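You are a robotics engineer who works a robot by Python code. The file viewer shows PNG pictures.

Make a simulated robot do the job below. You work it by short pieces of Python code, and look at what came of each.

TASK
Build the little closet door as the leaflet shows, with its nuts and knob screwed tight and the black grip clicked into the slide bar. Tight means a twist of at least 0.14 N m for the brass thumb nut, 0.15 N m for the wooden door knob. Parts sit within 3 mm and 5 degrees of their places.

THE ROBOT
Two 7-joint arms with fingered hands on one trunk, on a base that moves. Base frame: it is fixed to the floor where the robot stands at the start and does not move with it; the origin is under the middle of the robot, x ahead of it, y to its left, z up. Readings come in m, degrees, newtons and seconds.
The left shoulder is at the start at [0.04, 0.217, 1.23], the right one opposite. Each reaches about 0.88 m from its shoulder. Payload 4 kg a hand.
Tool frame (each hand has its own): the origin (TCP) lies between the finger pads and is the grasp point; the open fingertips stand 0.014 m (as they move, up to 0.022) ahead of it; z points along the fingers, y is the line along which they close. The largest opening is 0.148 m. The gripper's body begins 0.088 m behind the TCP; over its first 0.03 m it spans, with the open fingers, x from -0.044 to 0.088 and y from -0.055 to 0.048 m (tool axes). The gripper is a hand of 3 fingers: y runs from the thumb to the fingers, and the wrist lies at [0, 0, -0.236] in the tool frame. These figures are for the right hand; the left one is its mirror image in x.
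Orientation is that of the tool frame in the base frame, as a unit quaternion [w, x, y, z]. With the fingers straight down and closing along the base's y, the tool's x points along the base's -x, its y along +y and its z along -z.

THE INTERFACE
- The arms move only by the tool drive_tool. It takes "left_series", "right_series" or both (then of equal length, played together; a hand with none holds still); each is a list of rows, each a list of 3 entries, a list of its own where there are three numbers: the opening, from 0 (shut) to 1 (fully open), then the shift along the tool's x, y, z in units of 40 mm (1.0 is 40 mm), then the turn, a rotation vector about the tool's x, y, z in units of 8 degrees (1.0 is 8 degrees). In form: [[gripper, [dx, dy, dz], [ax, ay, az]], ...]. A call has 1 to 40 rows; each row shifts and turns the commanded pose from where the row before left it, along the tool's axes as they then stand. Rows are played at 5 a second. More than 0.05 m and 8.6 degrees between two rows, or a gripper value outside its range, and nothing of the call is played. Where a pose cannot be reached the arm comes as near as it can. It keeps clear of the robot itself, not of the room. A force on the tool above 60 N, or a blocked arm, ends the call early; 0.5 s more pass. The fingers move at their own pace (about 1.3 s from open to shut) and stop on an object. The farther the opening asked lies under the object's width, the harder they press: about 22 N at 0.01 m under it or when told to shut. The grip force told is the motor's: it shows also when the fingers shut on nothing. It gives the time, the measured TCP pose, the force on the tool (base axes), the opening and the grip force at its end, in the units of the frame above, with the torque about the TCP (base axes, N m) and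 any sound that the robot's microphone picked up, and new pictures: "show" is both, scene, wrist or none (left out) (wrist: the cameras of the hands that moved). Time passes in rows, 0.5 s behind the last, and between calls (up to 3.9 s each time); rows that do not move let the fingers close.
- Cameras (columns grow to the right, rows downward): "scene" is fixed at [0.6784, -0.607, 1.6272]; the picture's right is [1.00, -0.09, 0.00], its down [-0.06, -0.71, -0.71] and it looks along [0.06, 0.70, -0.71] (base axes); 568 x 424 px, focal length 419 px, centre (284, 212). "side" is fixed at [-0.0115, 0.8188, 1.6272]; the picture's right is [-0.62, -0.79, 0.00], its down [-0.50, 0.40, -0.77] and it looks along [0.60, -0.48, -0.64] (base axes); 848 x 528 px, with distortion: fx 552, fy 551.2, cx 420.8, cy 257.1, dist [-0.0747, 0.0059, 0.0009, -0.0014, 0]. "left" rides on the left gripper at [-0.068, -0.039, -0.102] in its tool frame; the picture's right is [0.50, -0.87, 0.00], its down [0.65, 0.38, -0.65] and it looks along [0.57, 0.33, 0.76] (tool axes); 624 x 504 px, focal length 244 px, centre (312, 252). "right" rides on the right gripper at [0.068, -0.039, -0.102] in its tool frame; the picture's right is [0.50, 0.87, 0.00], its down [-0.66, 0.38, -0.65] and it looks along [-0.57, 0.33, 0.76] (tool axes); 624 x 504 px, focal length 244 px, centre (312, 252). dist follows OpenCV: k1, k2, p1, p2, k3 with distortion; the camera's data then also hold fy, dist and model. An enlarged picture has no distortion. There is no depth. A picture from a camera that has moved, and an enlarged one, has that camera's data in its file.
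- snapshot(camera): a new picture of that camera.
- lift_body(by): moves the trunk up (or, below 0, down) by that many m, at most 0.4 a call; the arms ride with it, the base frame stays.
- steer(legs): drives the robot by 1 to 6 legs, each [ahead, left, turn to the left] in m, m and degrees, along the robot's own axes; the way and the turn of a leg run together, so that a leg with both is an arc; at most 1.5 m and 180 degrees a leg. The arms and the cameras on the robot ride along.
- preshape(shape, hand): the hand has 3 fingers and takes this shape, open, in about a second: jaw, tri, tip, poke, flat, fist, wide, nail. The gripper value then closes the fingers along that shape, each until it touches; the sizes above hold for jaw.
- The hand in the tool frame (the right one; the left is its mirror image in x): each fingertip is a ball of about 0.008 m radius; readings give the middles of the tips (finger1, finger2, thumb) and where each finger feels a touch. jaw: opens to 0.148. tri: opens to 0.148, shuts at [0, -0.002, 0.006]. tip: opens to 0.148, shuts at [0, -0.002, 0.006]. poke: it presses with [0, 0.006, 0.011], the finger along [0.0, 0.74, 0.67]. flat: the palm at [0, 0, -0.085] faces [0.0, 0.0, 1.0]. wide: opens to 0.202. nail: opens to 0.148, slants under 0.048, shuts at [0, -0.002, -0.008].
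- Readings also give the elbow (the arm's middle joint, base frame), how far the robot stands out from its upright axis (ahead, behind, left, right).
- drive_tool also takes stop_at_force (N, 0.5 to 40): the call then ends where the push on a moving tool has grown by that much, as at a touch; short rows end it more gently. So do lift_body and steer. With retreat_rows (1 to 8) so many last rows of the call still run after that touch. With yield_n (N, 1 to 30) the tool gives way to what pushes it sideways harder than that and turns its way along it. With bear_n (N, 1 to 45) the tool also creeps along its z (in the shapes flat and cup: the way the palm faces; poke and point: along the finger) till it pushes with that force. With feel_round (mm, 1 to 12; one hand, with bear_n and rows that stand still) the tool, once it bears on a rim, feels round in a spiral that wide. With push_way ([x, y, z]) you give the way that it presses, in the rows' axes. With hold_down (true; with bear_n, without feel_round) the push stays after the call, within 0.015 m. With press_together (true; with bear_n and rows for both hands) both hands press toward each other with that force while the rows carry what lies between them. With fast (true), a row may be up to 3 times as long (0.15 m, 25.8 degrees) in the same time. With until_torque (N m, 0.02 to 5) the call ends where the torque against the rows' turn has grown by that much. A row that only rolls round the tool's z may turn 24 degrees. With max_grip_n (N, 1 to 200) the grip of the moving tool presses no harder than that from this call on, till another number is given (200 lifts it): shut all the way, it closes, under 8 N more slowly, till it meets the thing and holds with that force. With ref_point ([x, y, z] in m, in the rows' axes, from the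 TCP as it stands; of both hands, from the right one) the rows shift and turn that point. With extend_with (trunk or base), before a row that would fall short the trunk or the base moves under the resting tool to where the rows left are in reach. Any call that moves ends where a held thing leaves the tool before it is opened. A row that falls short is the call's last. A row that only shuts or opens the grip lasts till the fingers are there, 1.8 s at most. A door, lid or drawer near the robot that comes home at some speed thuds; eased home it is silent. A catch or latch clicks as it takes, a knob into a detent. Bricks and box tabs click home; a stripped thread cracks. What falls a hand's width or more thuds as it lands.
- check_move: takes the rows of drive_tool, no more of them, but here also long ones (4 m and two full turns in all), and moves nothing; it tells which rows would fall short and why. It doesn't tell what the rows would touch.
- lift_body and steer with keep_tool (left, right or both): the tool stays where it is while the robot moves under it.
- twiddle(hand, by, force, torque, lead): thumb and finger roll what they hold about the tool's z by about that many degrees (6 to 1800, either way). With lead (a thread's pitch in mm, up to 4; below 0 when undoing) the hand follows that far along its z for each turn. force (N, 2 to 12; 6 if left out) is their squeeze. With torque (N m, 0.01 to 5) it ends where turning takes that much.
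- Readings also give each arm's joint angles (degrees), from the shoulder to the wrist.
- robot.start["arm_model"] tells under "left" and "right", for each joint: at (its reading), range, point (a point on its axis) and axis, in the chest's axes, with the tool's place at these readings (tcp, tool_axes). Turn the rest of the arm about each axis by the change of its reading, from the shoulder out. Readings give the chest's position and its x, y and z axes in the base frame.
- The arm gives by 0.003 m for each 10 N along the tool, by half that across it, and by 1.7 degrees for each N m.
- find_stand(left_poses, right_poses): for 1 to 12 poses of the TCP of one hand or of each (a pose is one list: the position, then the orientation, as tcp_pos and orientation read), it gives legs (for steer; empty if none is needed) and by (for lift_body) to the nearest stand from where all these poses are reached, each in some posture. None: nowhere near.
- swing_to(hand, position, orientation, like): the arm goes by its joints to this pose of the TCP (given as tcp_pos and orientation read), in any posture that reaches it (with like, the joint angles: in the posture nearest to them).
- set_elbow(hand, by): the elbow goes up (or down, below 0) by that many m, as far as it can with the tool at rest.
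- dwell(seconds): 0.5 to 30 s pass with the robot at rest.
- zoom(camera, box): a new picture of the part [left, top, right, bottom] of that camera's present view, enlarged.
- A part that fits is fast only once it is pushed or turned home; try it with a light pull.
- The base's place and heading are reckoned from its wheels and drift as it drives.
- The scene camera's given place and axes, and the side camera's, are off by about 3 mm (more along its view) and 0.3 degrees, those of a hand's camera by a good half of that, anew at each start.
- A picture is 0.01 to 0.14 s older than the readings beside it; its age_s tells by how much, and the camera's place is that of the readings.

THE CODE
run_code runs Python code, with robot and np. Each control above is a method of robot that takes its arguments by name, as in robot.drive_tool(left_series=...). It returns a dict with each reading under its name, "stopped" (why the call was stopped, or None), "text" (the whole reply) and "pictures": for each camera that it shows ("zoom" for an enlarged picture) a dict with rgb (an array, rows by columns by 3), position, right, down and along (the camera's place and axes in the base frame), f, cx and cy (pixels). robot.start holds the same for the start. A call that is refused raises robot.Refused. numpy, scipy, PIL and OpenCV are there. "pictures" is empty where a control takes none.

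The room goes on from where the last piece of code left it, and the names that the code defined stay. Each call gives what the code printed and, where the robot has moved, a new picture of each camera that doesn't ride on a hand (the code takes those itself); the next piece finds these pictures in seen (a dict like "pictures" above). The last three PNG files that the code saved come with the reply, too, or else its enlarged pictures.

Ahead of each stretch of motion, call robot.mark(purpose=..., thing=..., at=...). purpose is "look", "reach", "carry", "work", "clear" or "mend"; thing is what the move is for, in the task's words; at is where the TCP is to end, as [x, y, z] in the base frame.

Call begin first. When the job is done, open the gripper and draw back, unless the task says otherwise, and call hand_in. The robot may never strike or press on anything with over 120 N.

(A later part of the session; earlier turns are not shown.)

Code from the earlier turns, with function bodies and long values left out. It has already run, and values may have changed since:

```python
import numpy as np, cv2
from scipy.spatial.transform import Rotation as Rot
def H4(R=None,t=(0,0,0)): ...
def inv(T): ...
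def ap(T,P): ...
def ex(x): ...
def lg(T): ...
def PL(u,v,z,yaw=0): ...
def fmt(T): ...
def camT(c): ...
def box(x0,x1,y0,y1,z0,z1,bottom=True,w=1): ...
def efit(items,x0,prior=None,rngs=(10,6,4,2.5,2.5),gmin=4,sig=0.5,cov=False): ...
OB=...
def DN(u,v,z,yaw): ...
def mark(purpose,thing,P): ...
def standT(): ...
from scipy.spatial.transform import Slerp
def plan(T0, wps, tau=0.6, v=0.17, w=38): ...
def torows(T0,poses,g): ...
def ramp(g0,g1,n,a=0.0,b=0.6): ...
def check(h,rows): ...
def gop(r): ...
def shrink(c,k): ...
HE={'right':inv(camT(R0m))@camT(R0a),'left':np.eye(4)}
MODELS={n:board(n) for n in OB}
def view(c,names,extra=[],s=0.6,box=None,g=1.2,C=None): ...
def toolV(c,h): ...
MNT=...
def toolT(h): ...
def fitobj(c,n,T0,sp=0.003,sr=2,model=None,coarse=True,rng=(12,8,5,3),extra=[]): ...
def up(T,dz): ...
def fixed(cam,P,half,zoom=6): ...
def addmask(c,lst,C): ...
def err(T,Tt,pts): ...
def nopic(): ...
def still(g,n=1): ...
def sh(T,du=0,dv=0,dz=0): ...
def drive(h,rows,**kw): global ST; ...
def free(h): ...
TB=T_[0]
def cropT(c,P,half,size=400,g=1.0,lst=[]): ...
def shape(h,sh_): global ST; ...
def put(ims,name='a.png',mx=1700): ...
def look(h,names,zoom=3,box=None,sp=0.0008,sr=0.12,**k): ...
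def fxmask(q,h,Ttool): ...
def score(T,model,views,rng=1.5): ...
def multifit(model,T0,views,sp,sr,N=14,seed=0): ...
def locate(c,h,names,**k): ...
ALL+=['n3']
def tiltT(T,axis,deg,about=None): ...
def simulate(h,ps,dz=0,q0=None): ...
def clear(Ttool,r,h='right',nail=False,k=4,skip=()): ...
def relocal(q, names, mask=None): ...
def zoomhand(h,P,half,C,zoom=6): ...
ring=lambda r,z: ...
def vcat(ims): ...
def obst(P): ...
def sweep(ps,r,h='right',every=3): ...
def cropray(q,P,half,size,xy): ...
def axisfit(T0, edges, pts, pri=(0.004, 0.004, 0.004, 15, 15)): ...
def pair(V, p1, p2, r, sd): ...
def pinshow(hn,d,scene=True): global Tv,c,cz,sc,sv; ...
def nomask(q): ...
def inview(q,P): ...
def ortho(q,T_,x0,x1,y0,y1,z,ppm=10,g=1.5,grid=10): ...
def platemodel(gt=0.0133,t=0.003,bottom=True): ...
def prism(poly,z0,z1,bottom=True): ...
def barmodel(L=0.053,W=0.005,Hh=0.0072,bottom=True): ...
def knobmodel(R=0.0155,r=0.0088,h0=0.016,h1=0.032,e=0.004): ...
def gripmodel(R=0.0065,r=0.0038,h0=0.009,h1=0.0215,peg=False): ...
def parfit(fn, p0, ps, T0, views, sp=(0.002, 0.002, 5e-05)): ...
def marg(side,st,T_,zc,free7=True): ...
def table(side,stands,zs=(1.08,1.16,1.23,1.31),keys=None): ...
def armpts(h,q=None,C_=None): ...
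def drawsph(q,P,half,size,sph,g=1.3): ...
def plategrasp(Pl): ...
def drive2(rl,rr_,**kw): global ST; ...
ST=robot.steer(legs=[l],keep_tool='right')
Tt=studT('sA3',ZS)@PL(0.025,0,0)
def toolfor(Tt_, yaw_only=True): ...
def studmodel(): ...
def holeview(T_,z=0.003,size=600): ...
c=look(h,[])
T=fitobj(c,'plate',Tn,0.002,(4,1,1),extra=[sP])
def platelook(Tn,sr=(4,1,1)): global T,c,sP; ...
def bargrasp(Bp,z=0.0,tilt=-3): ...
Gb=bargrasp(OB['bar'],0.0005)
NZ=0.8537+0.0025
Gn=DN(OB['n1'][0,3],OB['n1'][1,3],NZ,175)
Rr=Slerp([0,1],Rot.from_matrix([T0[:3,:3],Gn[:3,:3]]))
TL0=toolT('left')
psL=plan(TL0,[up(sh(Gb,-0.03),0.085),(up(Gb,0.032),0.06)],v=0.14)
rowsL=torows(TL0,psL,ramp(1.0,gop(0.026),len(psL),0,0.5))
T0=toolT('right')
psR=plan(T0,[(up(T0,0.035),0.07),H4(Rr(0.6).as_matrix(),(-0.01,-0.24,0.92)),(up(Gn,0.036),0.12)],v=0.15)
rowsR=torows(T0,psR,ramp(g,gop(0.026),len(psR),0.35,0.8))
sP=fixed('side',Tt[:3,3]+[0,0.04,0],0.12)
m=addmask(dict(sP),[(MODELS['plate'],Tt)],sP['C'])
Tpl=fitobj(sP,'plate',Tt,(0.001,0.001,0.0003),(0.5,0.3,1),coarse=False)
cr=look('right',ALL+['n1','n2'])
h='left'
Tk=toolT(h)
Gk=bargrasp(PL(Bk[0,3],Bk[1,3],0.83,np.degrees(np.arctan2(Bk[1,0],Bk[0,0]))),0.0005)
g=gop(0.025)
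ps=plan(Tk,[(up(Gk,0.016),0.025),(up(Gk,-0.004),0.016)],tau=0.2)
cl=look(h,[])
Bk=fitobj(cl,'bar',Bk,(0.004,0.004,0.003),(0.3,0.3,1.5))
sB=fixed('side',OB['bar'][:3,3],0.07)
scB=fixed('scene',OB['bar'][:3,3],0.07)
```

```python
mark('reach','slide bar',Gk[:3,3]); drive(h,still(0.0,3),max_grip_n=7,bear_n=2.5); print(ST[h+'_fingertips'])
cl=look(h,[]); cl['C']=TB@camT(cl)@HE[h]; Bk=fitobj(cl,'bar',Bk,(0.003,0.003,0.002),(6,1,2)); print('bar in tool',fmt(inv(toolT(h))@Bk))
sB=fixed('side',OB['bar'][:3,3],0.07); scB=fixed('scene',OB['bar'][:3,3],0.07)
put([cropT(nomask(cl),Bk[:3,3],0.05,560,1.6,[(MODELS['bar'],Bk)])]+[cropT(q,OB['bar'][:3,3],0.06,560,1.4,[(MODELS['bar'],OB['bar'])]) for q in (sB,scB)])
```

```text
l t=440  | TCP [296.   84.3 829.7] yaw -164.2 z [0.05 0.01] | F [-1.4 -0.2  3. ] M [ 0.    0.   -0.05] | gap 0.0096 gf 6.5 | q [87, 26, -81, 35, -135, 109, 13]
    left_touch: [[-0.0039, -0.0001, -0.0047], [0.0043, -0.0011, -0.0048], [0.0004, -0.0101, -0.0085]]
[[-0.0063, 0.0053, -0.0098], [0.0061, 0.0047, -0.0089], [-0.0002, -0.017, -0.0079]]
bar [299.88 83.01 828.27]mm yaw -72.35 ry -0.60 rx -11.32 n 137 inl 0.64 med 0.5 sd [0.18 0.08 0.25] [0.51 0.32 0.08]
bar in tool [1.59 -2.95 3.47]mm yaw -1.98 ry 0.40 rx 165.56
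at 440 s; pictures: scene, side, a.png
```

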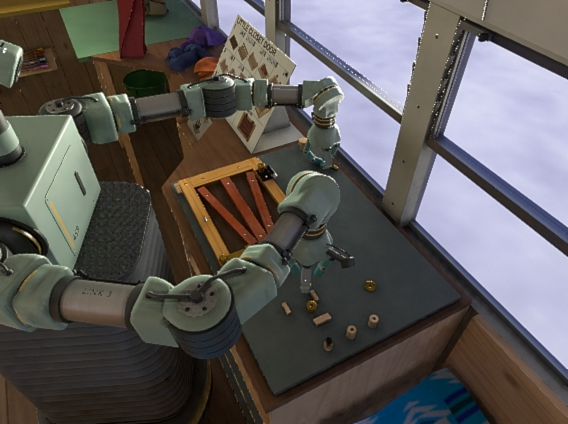

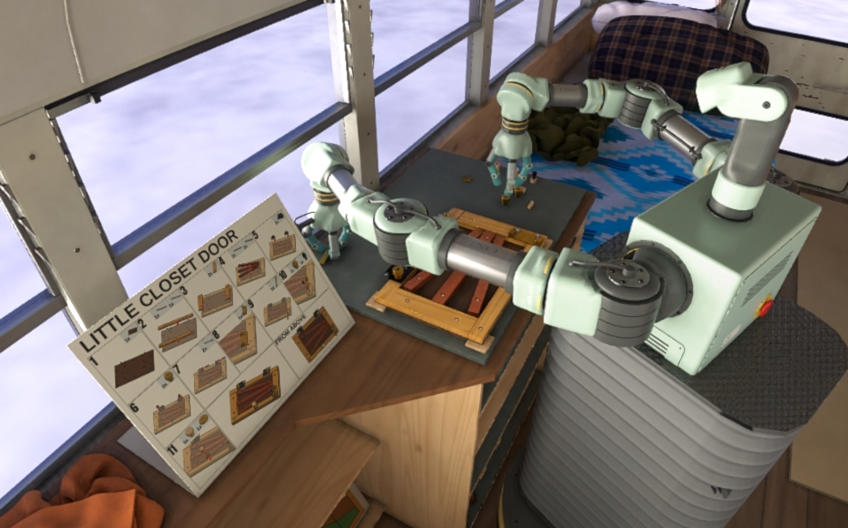

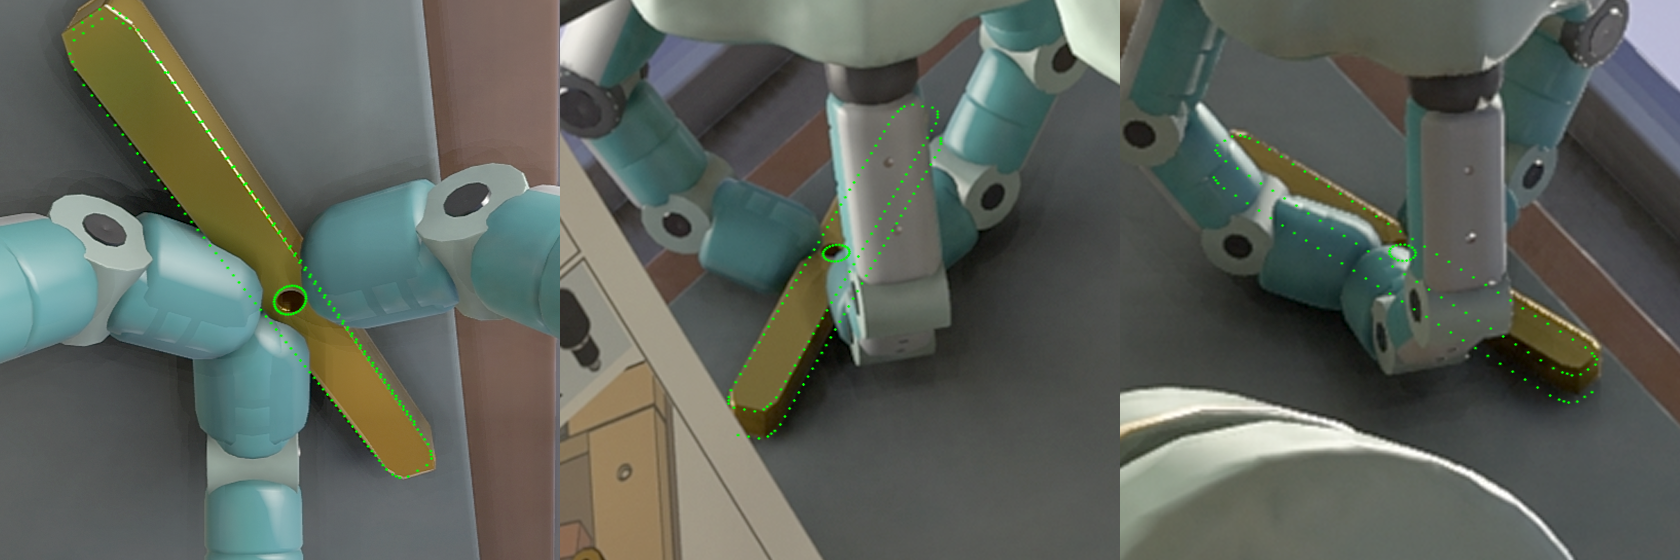

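```python
Tk=toolT(h); off=OB['bar'][:3,3]-np.array([0.3010,0.0853,0.8293]); print(off)
clx=dict(cl); clx['C']=PL(*off)@cl['C']; Tkx=PL(*off)@Tk
sBm=fxmask(dict(sB),h,Tkx); scBm=fxmask(dict(scB),h,Tkx)
res=[]
for ro in (-25,-12,0,12,25):
    T_=multifit(MODELS['bar'],sh(OB['bar'],0,0,0.001)@ex(np.r_[0,0,0,np.radians(ro),0,np.radians(1)]),[clx,sBm,scBm],(0.001,0.0015,0.001),(5,0.5,1.5),5)
    T_=fitobj(clx,'bar',T_,0.001,(3,0.5,1),coarse=False,extra=[sBm,scBm]); res.append((score(T_,MODELS['bar'],[clx]),T_))
res.sort(key=lambda r:-r[0]); print([round(r[0],2) for r in res]); T=res[0][1]; print('in tool',fmt(inv(Tkx)@T))
cz=zoomhand(h,ap(T,(-0.05,0,0.004)),0.015,clx['C'])
put([cropT(nomask(clx),T[:3,3],0.055,560,1.6,[(MODELS['bar'],T)]),cropT(cz,ap(T,(-0.05,0,0.004)),0.012,560,1.8,[(MODELS['bar'],T)]),cropT(scB,ap(T,(0.05,0,0.004)),0.015,560,1.8,[(MODELS['bar'],T)])])
```

```text
[0.0006 0.0018 0.0007]
scores [0.68 0.6  0.58 0.55 0.53]
bar [300.43 87.12 832.32]mm yaw -72.81 ry 0.87 rx -15.51 n 159 inl 0.62 med 0.75 sd [0.08 0.17 0.11] [1.35 0.14 0.05]
scores [0.7  0.7  0.69 0.68 0.67]
bar [300.58 86.49 831.03]mm yaw -72.32 ry -0.22 rx -11.43 n 200 inl 0.6 med 0.83 sd [0.09 0.06 0.11] [0.52 0.14 0.05]
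scores [0.72 0.72 0.72 0.71 0.71]
bar [302.66 87.59 831.31]mm yaw -72.64 ry -0.15 rx 5.49 n 217 inl 0.69 med 0.63 sd [0.06 0.08 0.08] [0.57 0.11 0.05]
scores [0.8  0.8  0.8  0.7  0.47]
bar [302.97 87.69 831.37]mm yaw -72.60 ry -0.18 rx 7.43 n 218 inl 0.68 med 0.64 sd [0.06 0.07 0.08] [0.47 0.1  0.06]
scores [0.45 0.44 0.42 0.41 0.41]
bar [301.60 87.38 832.01]mm yaw -72.53 ry -1.40 rx 27.34 n 127 inl 0.71 med 0.52 sd [0.1  0.13 0.12] [0.84 0.18 0.15]
[np.float64(0.72), np.float64(0.72), np.float64(0.61), np.float64(0.58), np.float64(0.35)]
in tool [-0.51 -6.26 1.24]mm yaw -1.70 ry 0.00 rx -175.68
at 440 s; pictures: a.png
```

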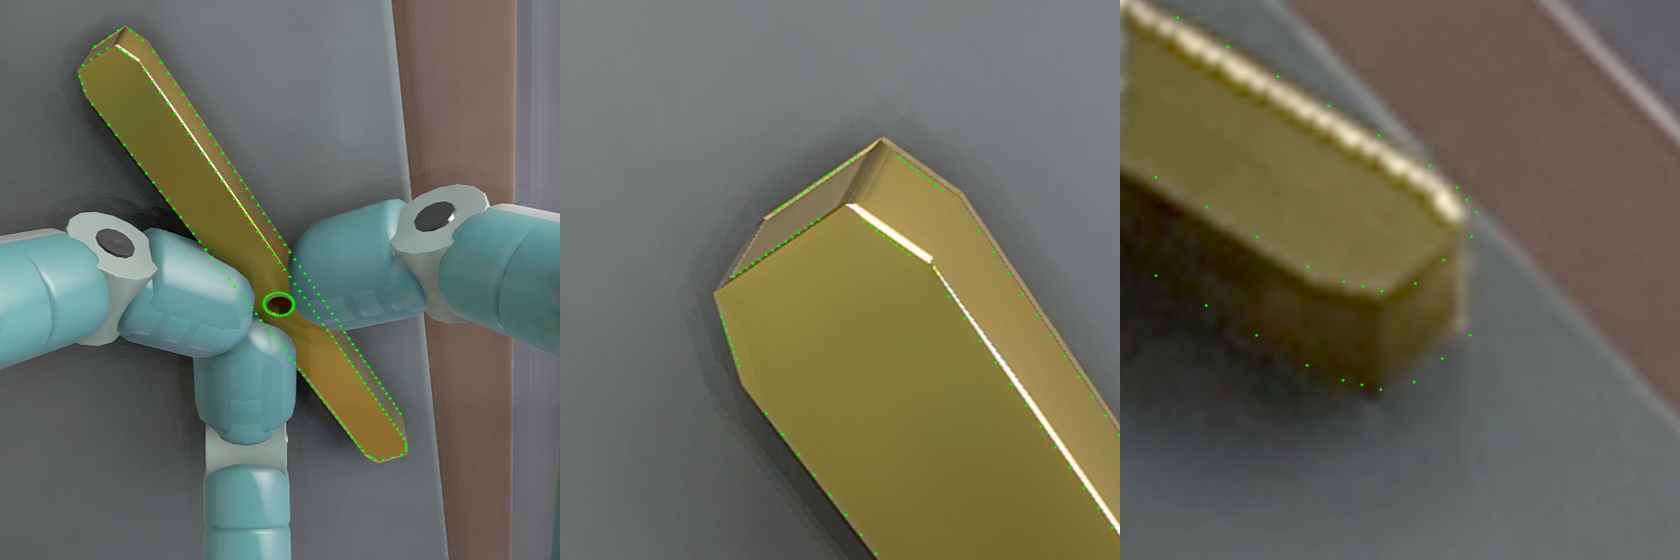

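```python
HELD=inv(Tkx)@T; free(h); Tk=toolT(h)
ps=plan(Tk,[(sh(Tk,-0.002,0,0.016),0.035),(sh(Tk,-0.015,0,0.045),0.06)],tau=0.4)
mark('carry','slide bar',ps[-1][:3,3]); drive(h,torows(Tk,ps,0.0),max_grip_n=10); print(ST[h+'_fingertips'])
def barinhand(sp=(0.001,0.001,0.001),sr=(5,2,2)):
    global cl,HELD
    cl=look(h,[]); cl['C']=MNT[h]@HE[h]
    Hn=multifit(MODELS['bar'],HELD,[cl],sp,sr,8); Hn=fitobj(cl,'bar',Hn,sp,sr,coarse=False); HELD=Hn
    put([cropT(nomask(cl),Hn[:3,3],0.058,700,1.6,[(MODELS['bar'],Hn)]),cropT(zoomhand(h,ap(Hn,(-0.05,0,0.004)),0.015,cl['C']),ap(Hn,(-0.05,0,0.004)),0.012,700,1.8,[(MODELS['bar'],Hn)])])
MODELS['bar']=barmodel(Hh=0.0078); barinhand()
```

```text
l t=442  | TCP [281.4  84.2 873.8] yaw -164.2 z [0.05 0.01] | F [ 0.1 -0.5  0. ] M [-0.    0.02  0.02] | gap 0.009 gf 10.0 | q [91, 30, -83, 45, -135, 115, 16]
    left_touch: [-, [0.0021, 0.0022, -0.0042], [0.0002, -0.0107, -0.0061]]
[[-0.0063, 0.0053, -0.0098], [0.004, 0.005, -0.0086], [-0.0002, -0.017, -0.0079]]
scores [0.78 0.76 0.74 0.74 0.73 0.71]
bar [-0.94 -7.47 -0.08]mm yaw 0.01 ry -0.69 rx -169.25 n 152 inl 0.87 med 0.16 sd [0.1  0.08 0.15] [0.34 0.16 0.09]
at 442 s; pictures: scene, side, a.png
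```

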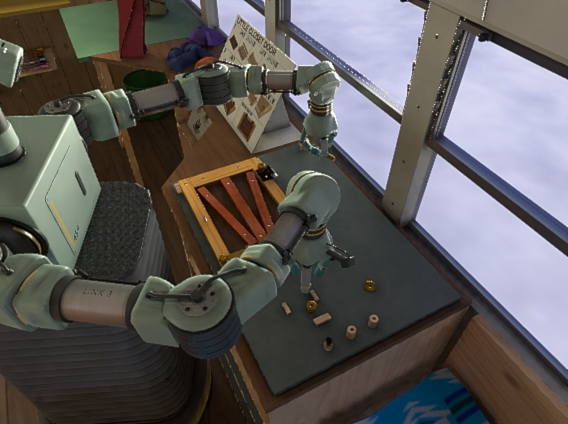

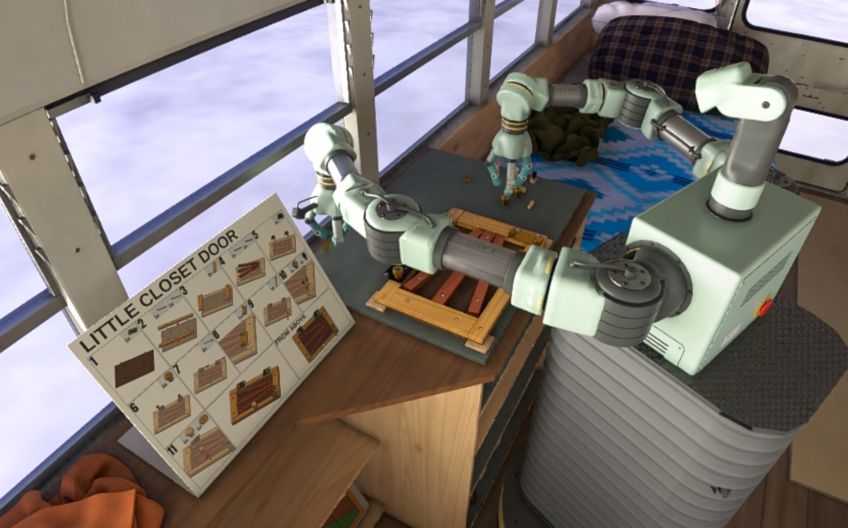

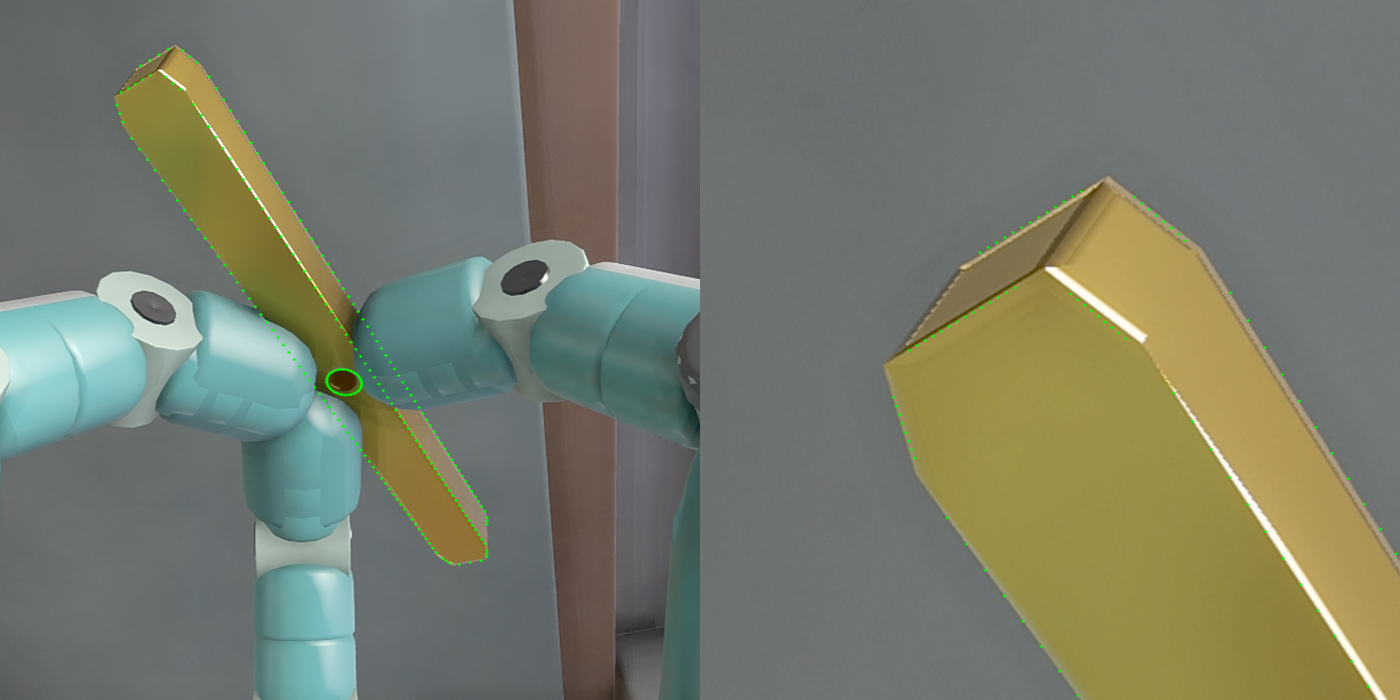

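```python
def barT(d,dz=0.0005,pitch=0.0):
    # bar whose nose is d past the near guide's mouth; pitch>0 dips the nose
    N=OB['plate']@PL(-0.038+d,0.017,0.003+dz); return N@ex(np.r_[0,0,0,0,np.radians(pitch),0])@PL(-0.053,0,0,180)
free(h); Tk=toolT(h); Th=up(barT(-0.010),0.012)@inv(HELD); print(fmt(Th),Th[:3,2])
Rr=Slerp([0,1],Rot.from_matrix([Tk[:3,:3],Th[:3,:3]]))
ps=plan(Tk,[H4(Rr(0.12).as_matrix(),(0.20,0.055,0.915)),H4(Rr(0.55).as_matrix(),(0.0,-0.04,0.92)),H4(Rr(0.95).as_matrix(),(-0.16,-0.125,0.91)),(Th,0.06)],v=0.15,w=35)
rows=torows(Tk,ps,0.0); k=check(h,rows); simulate(h,ps)
def barclear(p): 
    o=obst(ap(p@HELD,np.array([[x_,0,0] for x_ in np.linspace(-.053,.053,12)]))); return min((round(float(v.min())*1000),k_) for k_,v in o.items() if k_!='panel')
print([barclear(p) for p in ps[::2]])
Tend=barT(0.025)@inv(HELD); check(h,torows(Tk,ps+[barT(-0.002)@inv(HELD),Tend],0.0))
print({k_:v for k_,v in ST.items() if 'stands' in k_})
nopic()
```

```text
[-182.30 -133.66 869.52]mm yaw -179.76 ry -0.67 rx 169.25 [-0.0123  0.1866 -0.9824]
check: every row is in reach
left fingertips at the last pose, as now bent (base frame): [[0.53, -0.008, 0.881], [0.519, -0.013, 0.88], [0.532, -0.03, 0.875]]
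3 [ 103   34 -106   66 -112  105   26] err 0.000 elbow [0.02 0.26 1.15] wrist [0.21 0.06 1.14] tcp [0.22 0.06 0.9 ]
7 [ 108   34 -106   89 -109  106   25] err 0.000 elbow [0.01 0.26 1.17] wrist [0.11 0.   1.15] tcp [0.11 0.01 0.92]
11 [ 110   27 -104  103 -105  104   22] err 0.000 elbow [0.01 0.22 1.19] wrist [ 0.01 -0.06  1.15] tcp [ 0.01 -0.04  0.92]
15 [ 110   14 -102  109 -100  101   15] err 0.000 elbow [-0.    0.13  1.2 ] wrist [-0.09 -0.12  1.15] tcp [-0.1  -0.09  0.91]
19 [ 109    2 -101  109  -98   98    9] err 0.000 elbow [-0.03  0.06  1.2 ] wrist [-0.16 -0.17  1.13] tcp [-0.17 -0.13  0.89]
23 [ 107   -1 -103  110 -100   97   10] err 0.000 elbow [-0.03  0.04  1.18] wrist [-0.18 -0.18  1.1 ] tcp [-0.18 -0.13  0.87]
[(46, 'mat'), (62, 'mat'), (80, 'mat'), (59, 'h1tube'), (62, 'h1tube'), (63, 'bM'), (62, 'b2'), (60, 'stA'), (59, 'stA'), (46, 'studs'), (29, 'studs'), (20, 'stA')]
check: every row is in reach
left fingertips at the last pose, as now bent (base frame): [[0.562, 0.005, 0.869], [0.552, 0.001, 0.868], [0.565, -0.017, 0.863]]
{'stands out': [0.721, 0.276, 0.444, 0.389]}
at 442 s; pictures: scene, side, z.png
```

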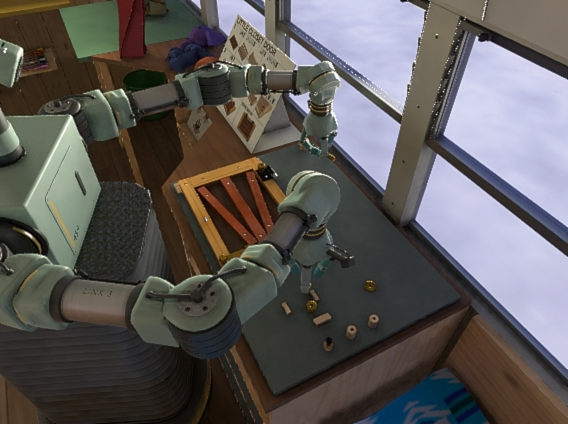

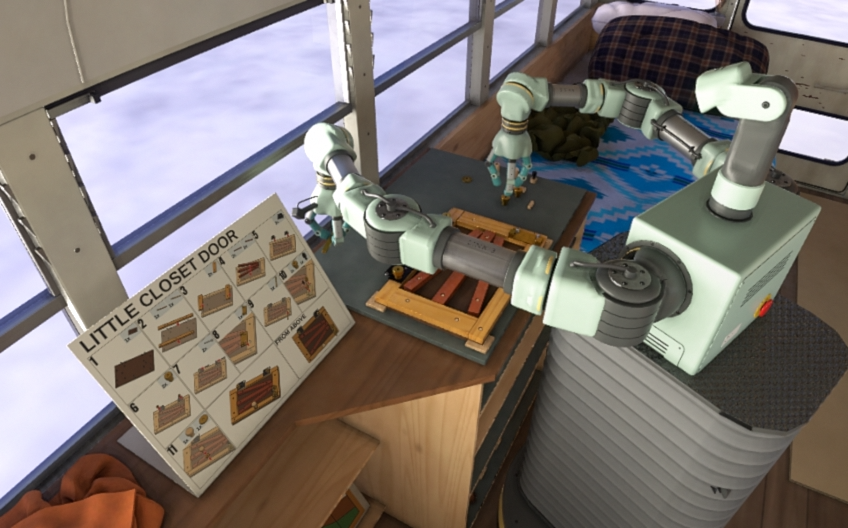

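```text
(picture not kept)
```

```python
q1=fixed('scene',np.array([-0.3,-0.05,0.86]),0.2,2); q2=fixed('side',np.array([-0.3,-0.05,0.86]),0.25,2)
st=standT(); Bs=PL(st[0],st[1],0,st[2]); P0=np.array([-0.28,-0.05,0.86])
sph=[(ap(Bs,(x_,y_,z_)),0.001) for z_ in (0.85,) for x_ in (0.15,0.2,0.25) for y_ in np.arange(-0.15,0.16,0.05)]+[(ap(barT(-0.008),(0.053,0,0)),0.005)]
put([drawsph(q,P0,0.22,700,sph) for q in (q1,q2)])
```

```text
at 442 s; pictures: a.png
```

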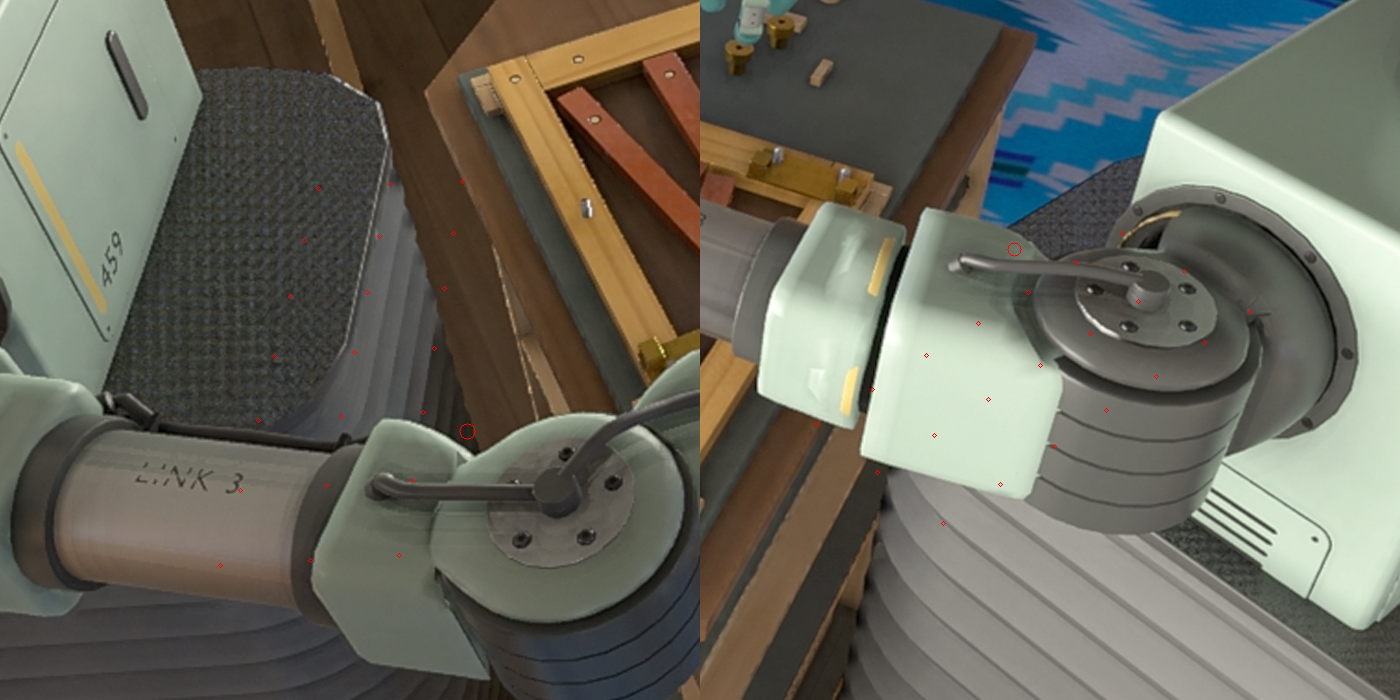

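```python
Th=up(barT(-0.008),0.011)@inv(HELD)
ps=plan(Tk,[H4(Rr(0.12).as_matrix(),(0.20,0.055,0.915)),H4(Rr(0.55).as_matrix(),(0.0,-0.04,0.92)),H4(Rr(0.95).as_matrix(),(-0.16,-0.125,0.905)),(Th,0.05)],v=0.14,w=33)
rows=torows(Tk,ps,0.0); k=check(h,rows); assert 'every row is in reach' in k['text']
mark('carry','slide bar',Th[:3,3]); drive(h,rows); print(ST[h+'_fingertips'])
barinhand()
cl['C']=TB@camT(cl)@HE[h]; Bw=toolT(h)@HELD
cm=addmask(cl,[(MODELS['bar'],Bw)],cl['C']); locate(cm,h,['plate','sA3','sR2','stA','r2'],sp=0.003,sr=0.2); cl['C']=cm['C']
Bw=toolV(cl,h)@HELD; print('bar',fmt(Bw)); err(Bw,barT(-0.008),[(-0.053,0,0),(0.053,0,0)])
cr=look('right',ALL+['n1','n2','plate']); czr=zoomhand('right',ap(OB['plate'],(-0.045,0.017,0.008)),0.045,cr['C'])
put([view(nomask(cl),['plate','sA3','sR2','stA','r2'],[(MODELS['bar'],Bw)],s=0.9,box=(400,0,1400,900)),cropT(czr,ap(OB['plate'],(-0.045,0.017,0.008)),0.04,800,1.8,[(MODELS['plate'],OB['plate']),(MODELS['bar'],Bw)])],'b.png')
```

```text
check: every row is in reach
left fingertips at the last pose, as now bent (base frame): [[0.532, -0.008, 0.879], [0.521, -0.012, 0.879], [0.534, -0.03, 0.873]]
l t=449  | TCP [-180.1 -131.2  867.6] yaw 90.2 z [-0.01  0.18] | F [ 0.3 -0.1 -0.6] M [-0.02 -0.01 -0.01] | gap 0.0087 gf 9.9 | q [91, 1, -87, 111, -123, 124, 2]
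    left_touch: [-, [0.0023, 0.0033, -0.0042], [-0.0001, -0.0114, -0.0052]]
[[-0.0063, 0.0053, -0.0098], [0.004, 0.005, -0.0086], [-0.0007, -0.0158, -0.0082]]
scores [0.9  0.87 0.87 0.87 0.87 0.87]
bar [-1.24 -7.77 -0.19]mm yaw -0.03 ry -1.24 rx -169.25 n 143 inl 0.85 med 0.22 sd [0.11 0.1  0.15] [0.38 0.17 0.1 ]
locate: cam shift [ 1.9  -1.64  2.24] rot [-0.18  0.06  0.13] n 339 inl 0.61 med 0.75 sd [0.12 0.15 0.2 ] [0.094 0.037 0.06 ]
bar [-178.45 -143.08 870.04]mm yaw -179.87 ry 0.68 rx 0.35
   at (-0.053, 0, 0) off [ 0.88 -2.05 14.47]
   at (0.053, 0, 0) off [ 0.89 -2.1  13.21]
locate: cam shift [ 1.3  -1.07 -1.69] rot [-0.18  0.04  0.15] n 695 inl 0.76 med 0.5 sd [0.11 0.13 0.09] [0.031 0.03  0.021]
at 449 s; pictures: scene, side, a.png, b.png
```

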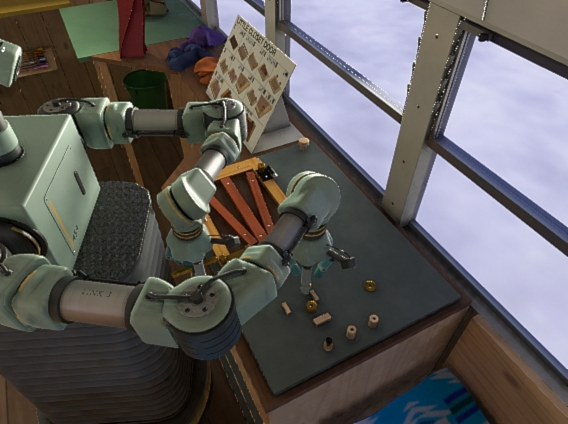

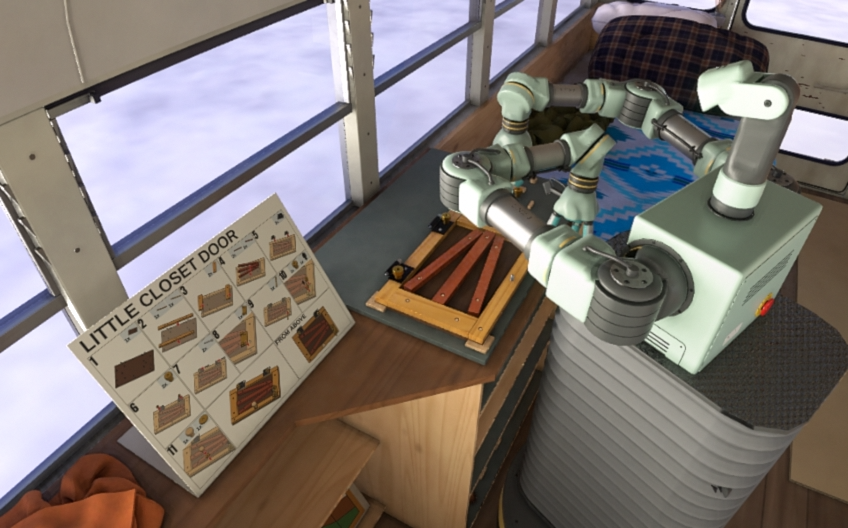

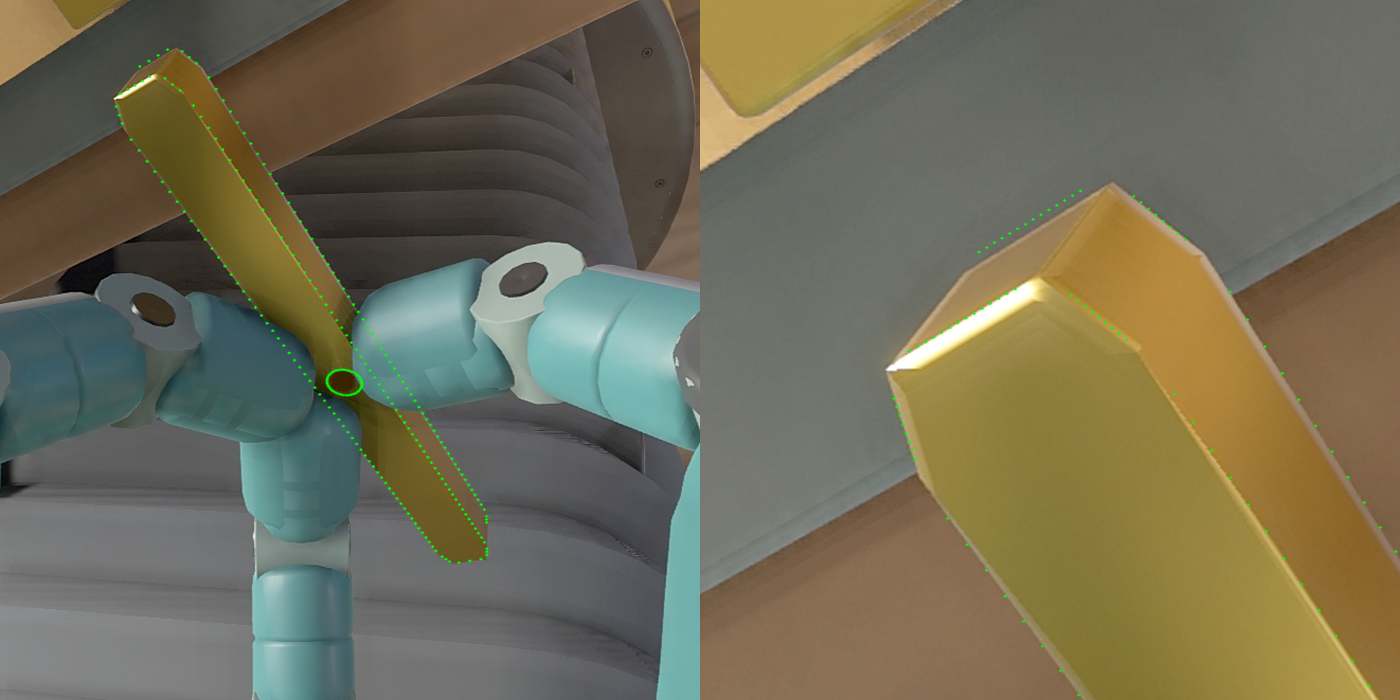

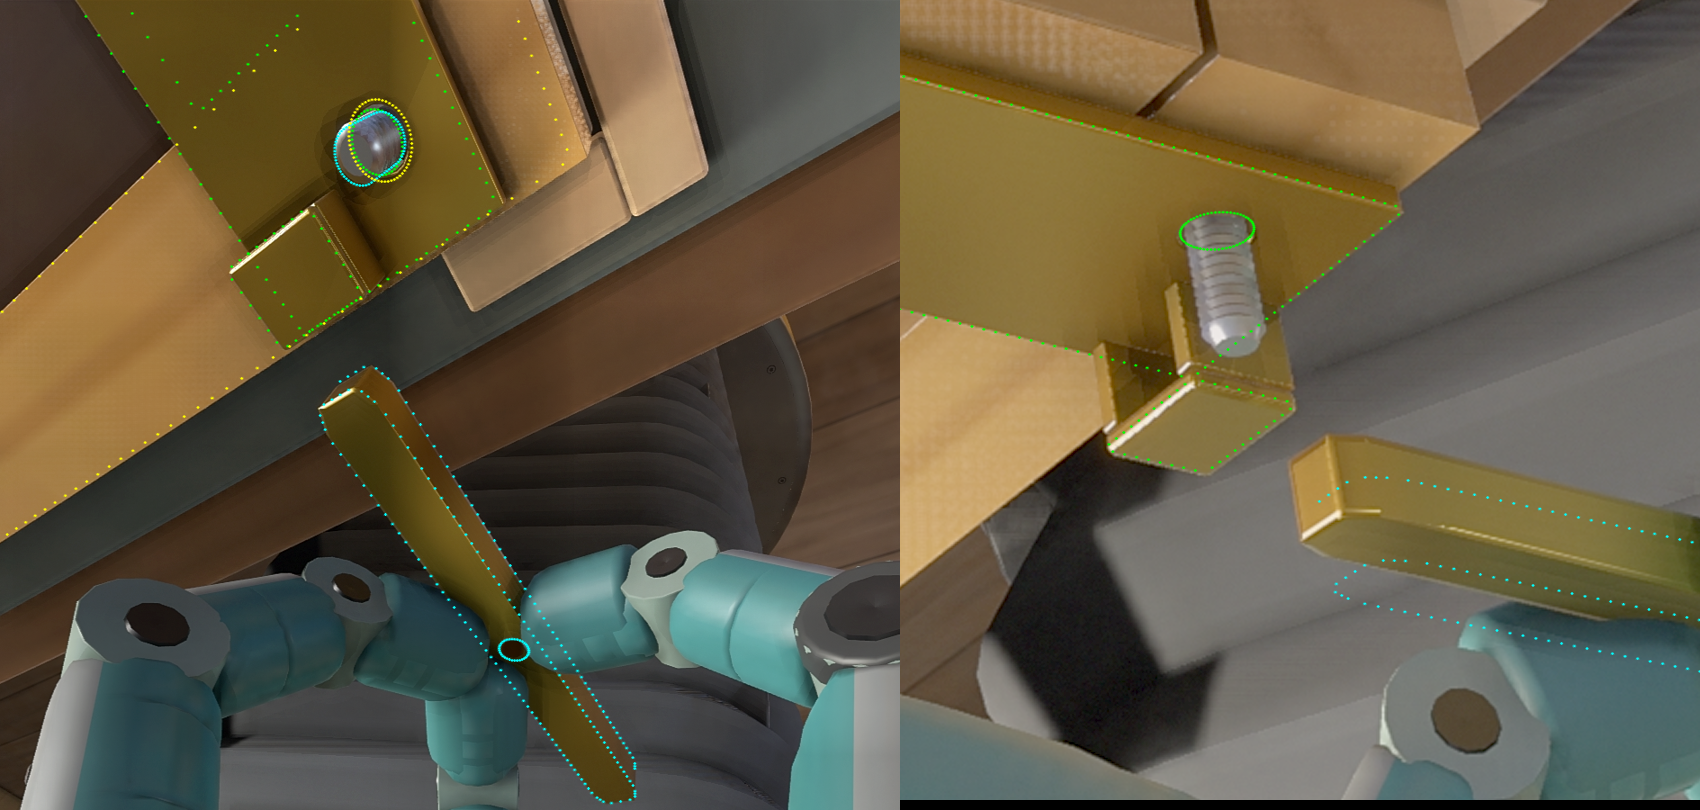

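```python
def ctr(model,T_): return [(model,T_)]
def barjoint(Bw0,dims=None,verbose=True):
    # bar and left camera, with the right camera fixed on the plate
    global Bw,cl,czr,czl,HELD
    C0=cl['C']; Mb=MODELS['bar']; x=np.zeros(12)
    pri=lambda x: np.r_[x[:3]/0.004,x[3:6]/np.radians([3,1,1]),x[6:9]/0.004,lg(inv(TB@camT(cl)@HE[h])@C0@ex(x[6:]))[3:]/np.radians(0.12)]
    for k_,rn in ((3,(12,8,5,3)),(1,(6,4,2.5,2.5))):
        Bc=Bw0@ex(x[:6]); Cc=C0@ex(x[6:]); f=lambda q: shrink(q,k_) if k_>1 else q
        m1=addmask(cl,[(Mb,Bc)],Cc); m2=addmask(m1,[(MODELS['plate'],OB['plate'])],Cc)
        rz=fxmask(dict(czr),h,Cc@inv(MNT[h]@HE[h]))
        it=[(f(cl),Mb,lambda x: inv(C0@ex(x[6:]))@Bw0@ex(x[:6])),(f(rz),Mb,lambda x: inv(czr['C'])@Bw0@ex(x[:6]))]
        it+=[(f(m1),MODELS[n],(lambda x,n=n: inv(C0@ex(x[6:]))@OB[n])) for n in ('plate','sA3')]+[(f(m2),MODELS[n],(lambda x,n=n: inv(C0@ex(x[6:]))@OB[n])) for n in ('stA',)]
        x,info=efit(it,x,pri,rn)
    cl['C']=C0@ex(x[6:]); Bw=Bw0@ex(x[:6]); HELD=inv(toolV(cl,h))@Bw
    print('bar',fmt(Bw),info['n'],info['inl'],info['med'],'| left cam vs readings',np.round((cl['C']-TB@camT(cl)@HE[h])[:3,3]*1000,1),'in tool',fmt(HELD))
def plateclean(gt=0.0133,t=0.003):
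    m=[]
    guides=[box(x0,x0+.012,.009,.025,t,gt,bottom=False) for x0 in (-.038,.026)]
    hulls=[np.array([[x_,y_,z_] for x_ in (x0,x0+.012) for y_ in (.009,.025) for z_ in (t,gt)]) for x0 in (-.038,.026)]
    studs=[np.vstack([ring(.0033,0.003),ring(.0033,.0142)])+[x_,0,0] for x_ in (-.025,.025)]
    for p in box(-.039,.039,-.011,.026,0,t,bottom=False): m.append(('hid',p,hulls+studs))
    for g_ in guides: m+=[('hid',p,studs) for p in g_]
    return m
MODELS['plate']=plateclean()
czr=zoomhand('right',ap(OB['plate'],np.array([(-0.09,0.017,0.02),(0.0,0.0,0.0)])),0.03,cr['C'])
czr['C']=cr['C']; x,info=efit([(czr,MODELS[n],(lambda x,n=n: inv(cr['C']@ex(np.r_[0,0,0,x]))@OB[n])) for n in ('plate','sA3')],np.zeros(3),lambda x: x/np.radians([.2,.2,.05]),(6,4,2.5,2)); czr['C']=cr['C']@ex(np.r_[0,0,0,x]); CRfix=czr['C']; print(np.round(x*1000,2),info['n'],info['inl'])
cl['C']=PL(0.0003,0.0012,-0.004)@cl['C']
barjoint(toolV(cl,h)@HELD); err(Bw,barT(-0.008),[(-0.053,0,0),(0.053,0,0)])
def barshow():
    czl=zoomhand(h,ap(OB['plate'],(-0.04,0.017,0.008)),0.035,cl['C']); P=ap(OB['plate'],(-0.04,0.017,0.009))
    put([cropT(czl,P,0.024,800,1.8,[(MODELS['plate'],OB['plate']),(MODELS['bar'],Bw)]),cropT(czr,P,0.024,800,1.8,[(MODELS['plate'],OB['plate']),(MODELS['bar'],Bw)])])
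barshow()
```

```text
[-0.43  0.73 -0.78] 103 0.83
bar [-179.69 -140.78 865.60]mm yaw -179.46 ry -0.35 rx 1.13 465 0.67 0.52 | left cam vs readings [ 1.7 -0.4 -0.7] in tool [-0.05 -7.42 1.45]mm yaw -0.32 ry -0.07 rx -168.29
   at (-0.053, 0, 0) off [-0.35  0.63  9.08]
   at (0.053, 0, 0) off [-0.34 -0.18  9.73]
at 449 s; pictures: a.png
```

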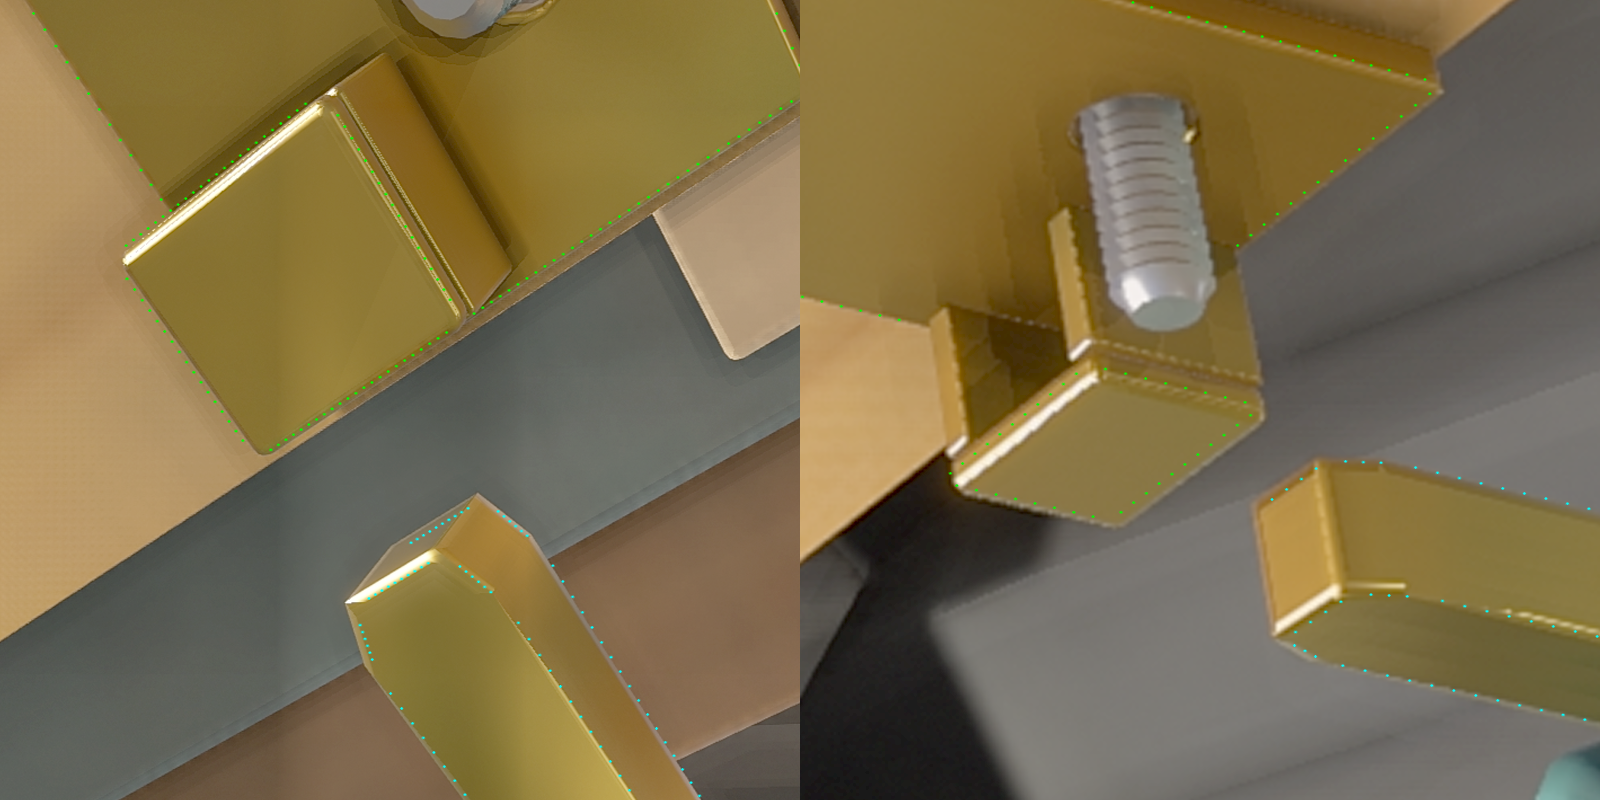

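```python
free(h); T0=toolV(cl,h); Hi=inv(HELD)
ps=plan(T0,[(barT(-0.0055,0.003,0.6)@Hi,0.02),(barT(-0.0025,0.0007,0.6)@Hi,0.01)],tau=0.3,w=8)
mark('carry','slide bar',ps[-1][:3,3]); drive(h,torows(T0,ps,0.0)+still(0.0,1),stop_at_force=3)
DCL=cl['C']@inv(cl['C'])
def barlook(Bexp):
    global cl,czr
    cl=look(h,[]); cl['C']=Bexp@inv(HELD)@MNT[h]@HE[h]
    czr=zoomhand('right',ap(OB['plate'],np.array([(-0.09,0.017,0.02),(0.0,0.0,0.0)])),0.03,CRfix)
    barjoint(Bexp); Q=inv(OB['plate'])@Bw
    for nm,x_ in (('nose',-0.053),('tail',0.053)): print(nm,np.round((ap(Q,(x_,0,0))-[-0.038,0.017,0.003])*1000,2))
    barshow()
barlook(barT(-0.0025,0.0007,0.6))
```

```text
l t=450  | TCP [-173.6 -132.8  859.7] yaw 89.5 z [-0.01  0.2 ] | F [-0.6  1.2 -0.2] M [0.04 0.03 0.03] | gap 0.0087 gf 10.3 | q [91, 1, -89, 109, -123, 123, 0]
    left_touch: [-, [0.0014, 0.0033, -0.0044], [-0.0005, -0.0111, -0.0046]]
bar [-172.91 -141.16 857.35]mm yaw -180.00 ry -0.52 rx -0.25 492 0.73 0.49 | left cam vs readings [ 2.  -0.7  0.1] in tool [-0.23 -7.50 1.10]mm yaw -0.27 ry -0.37 rx -168.47
nose [-1.58 -0.25  1.17]
tail [-107.57   -0.07    2.13]
at 450 s; pictures: scene, side, a.png
```

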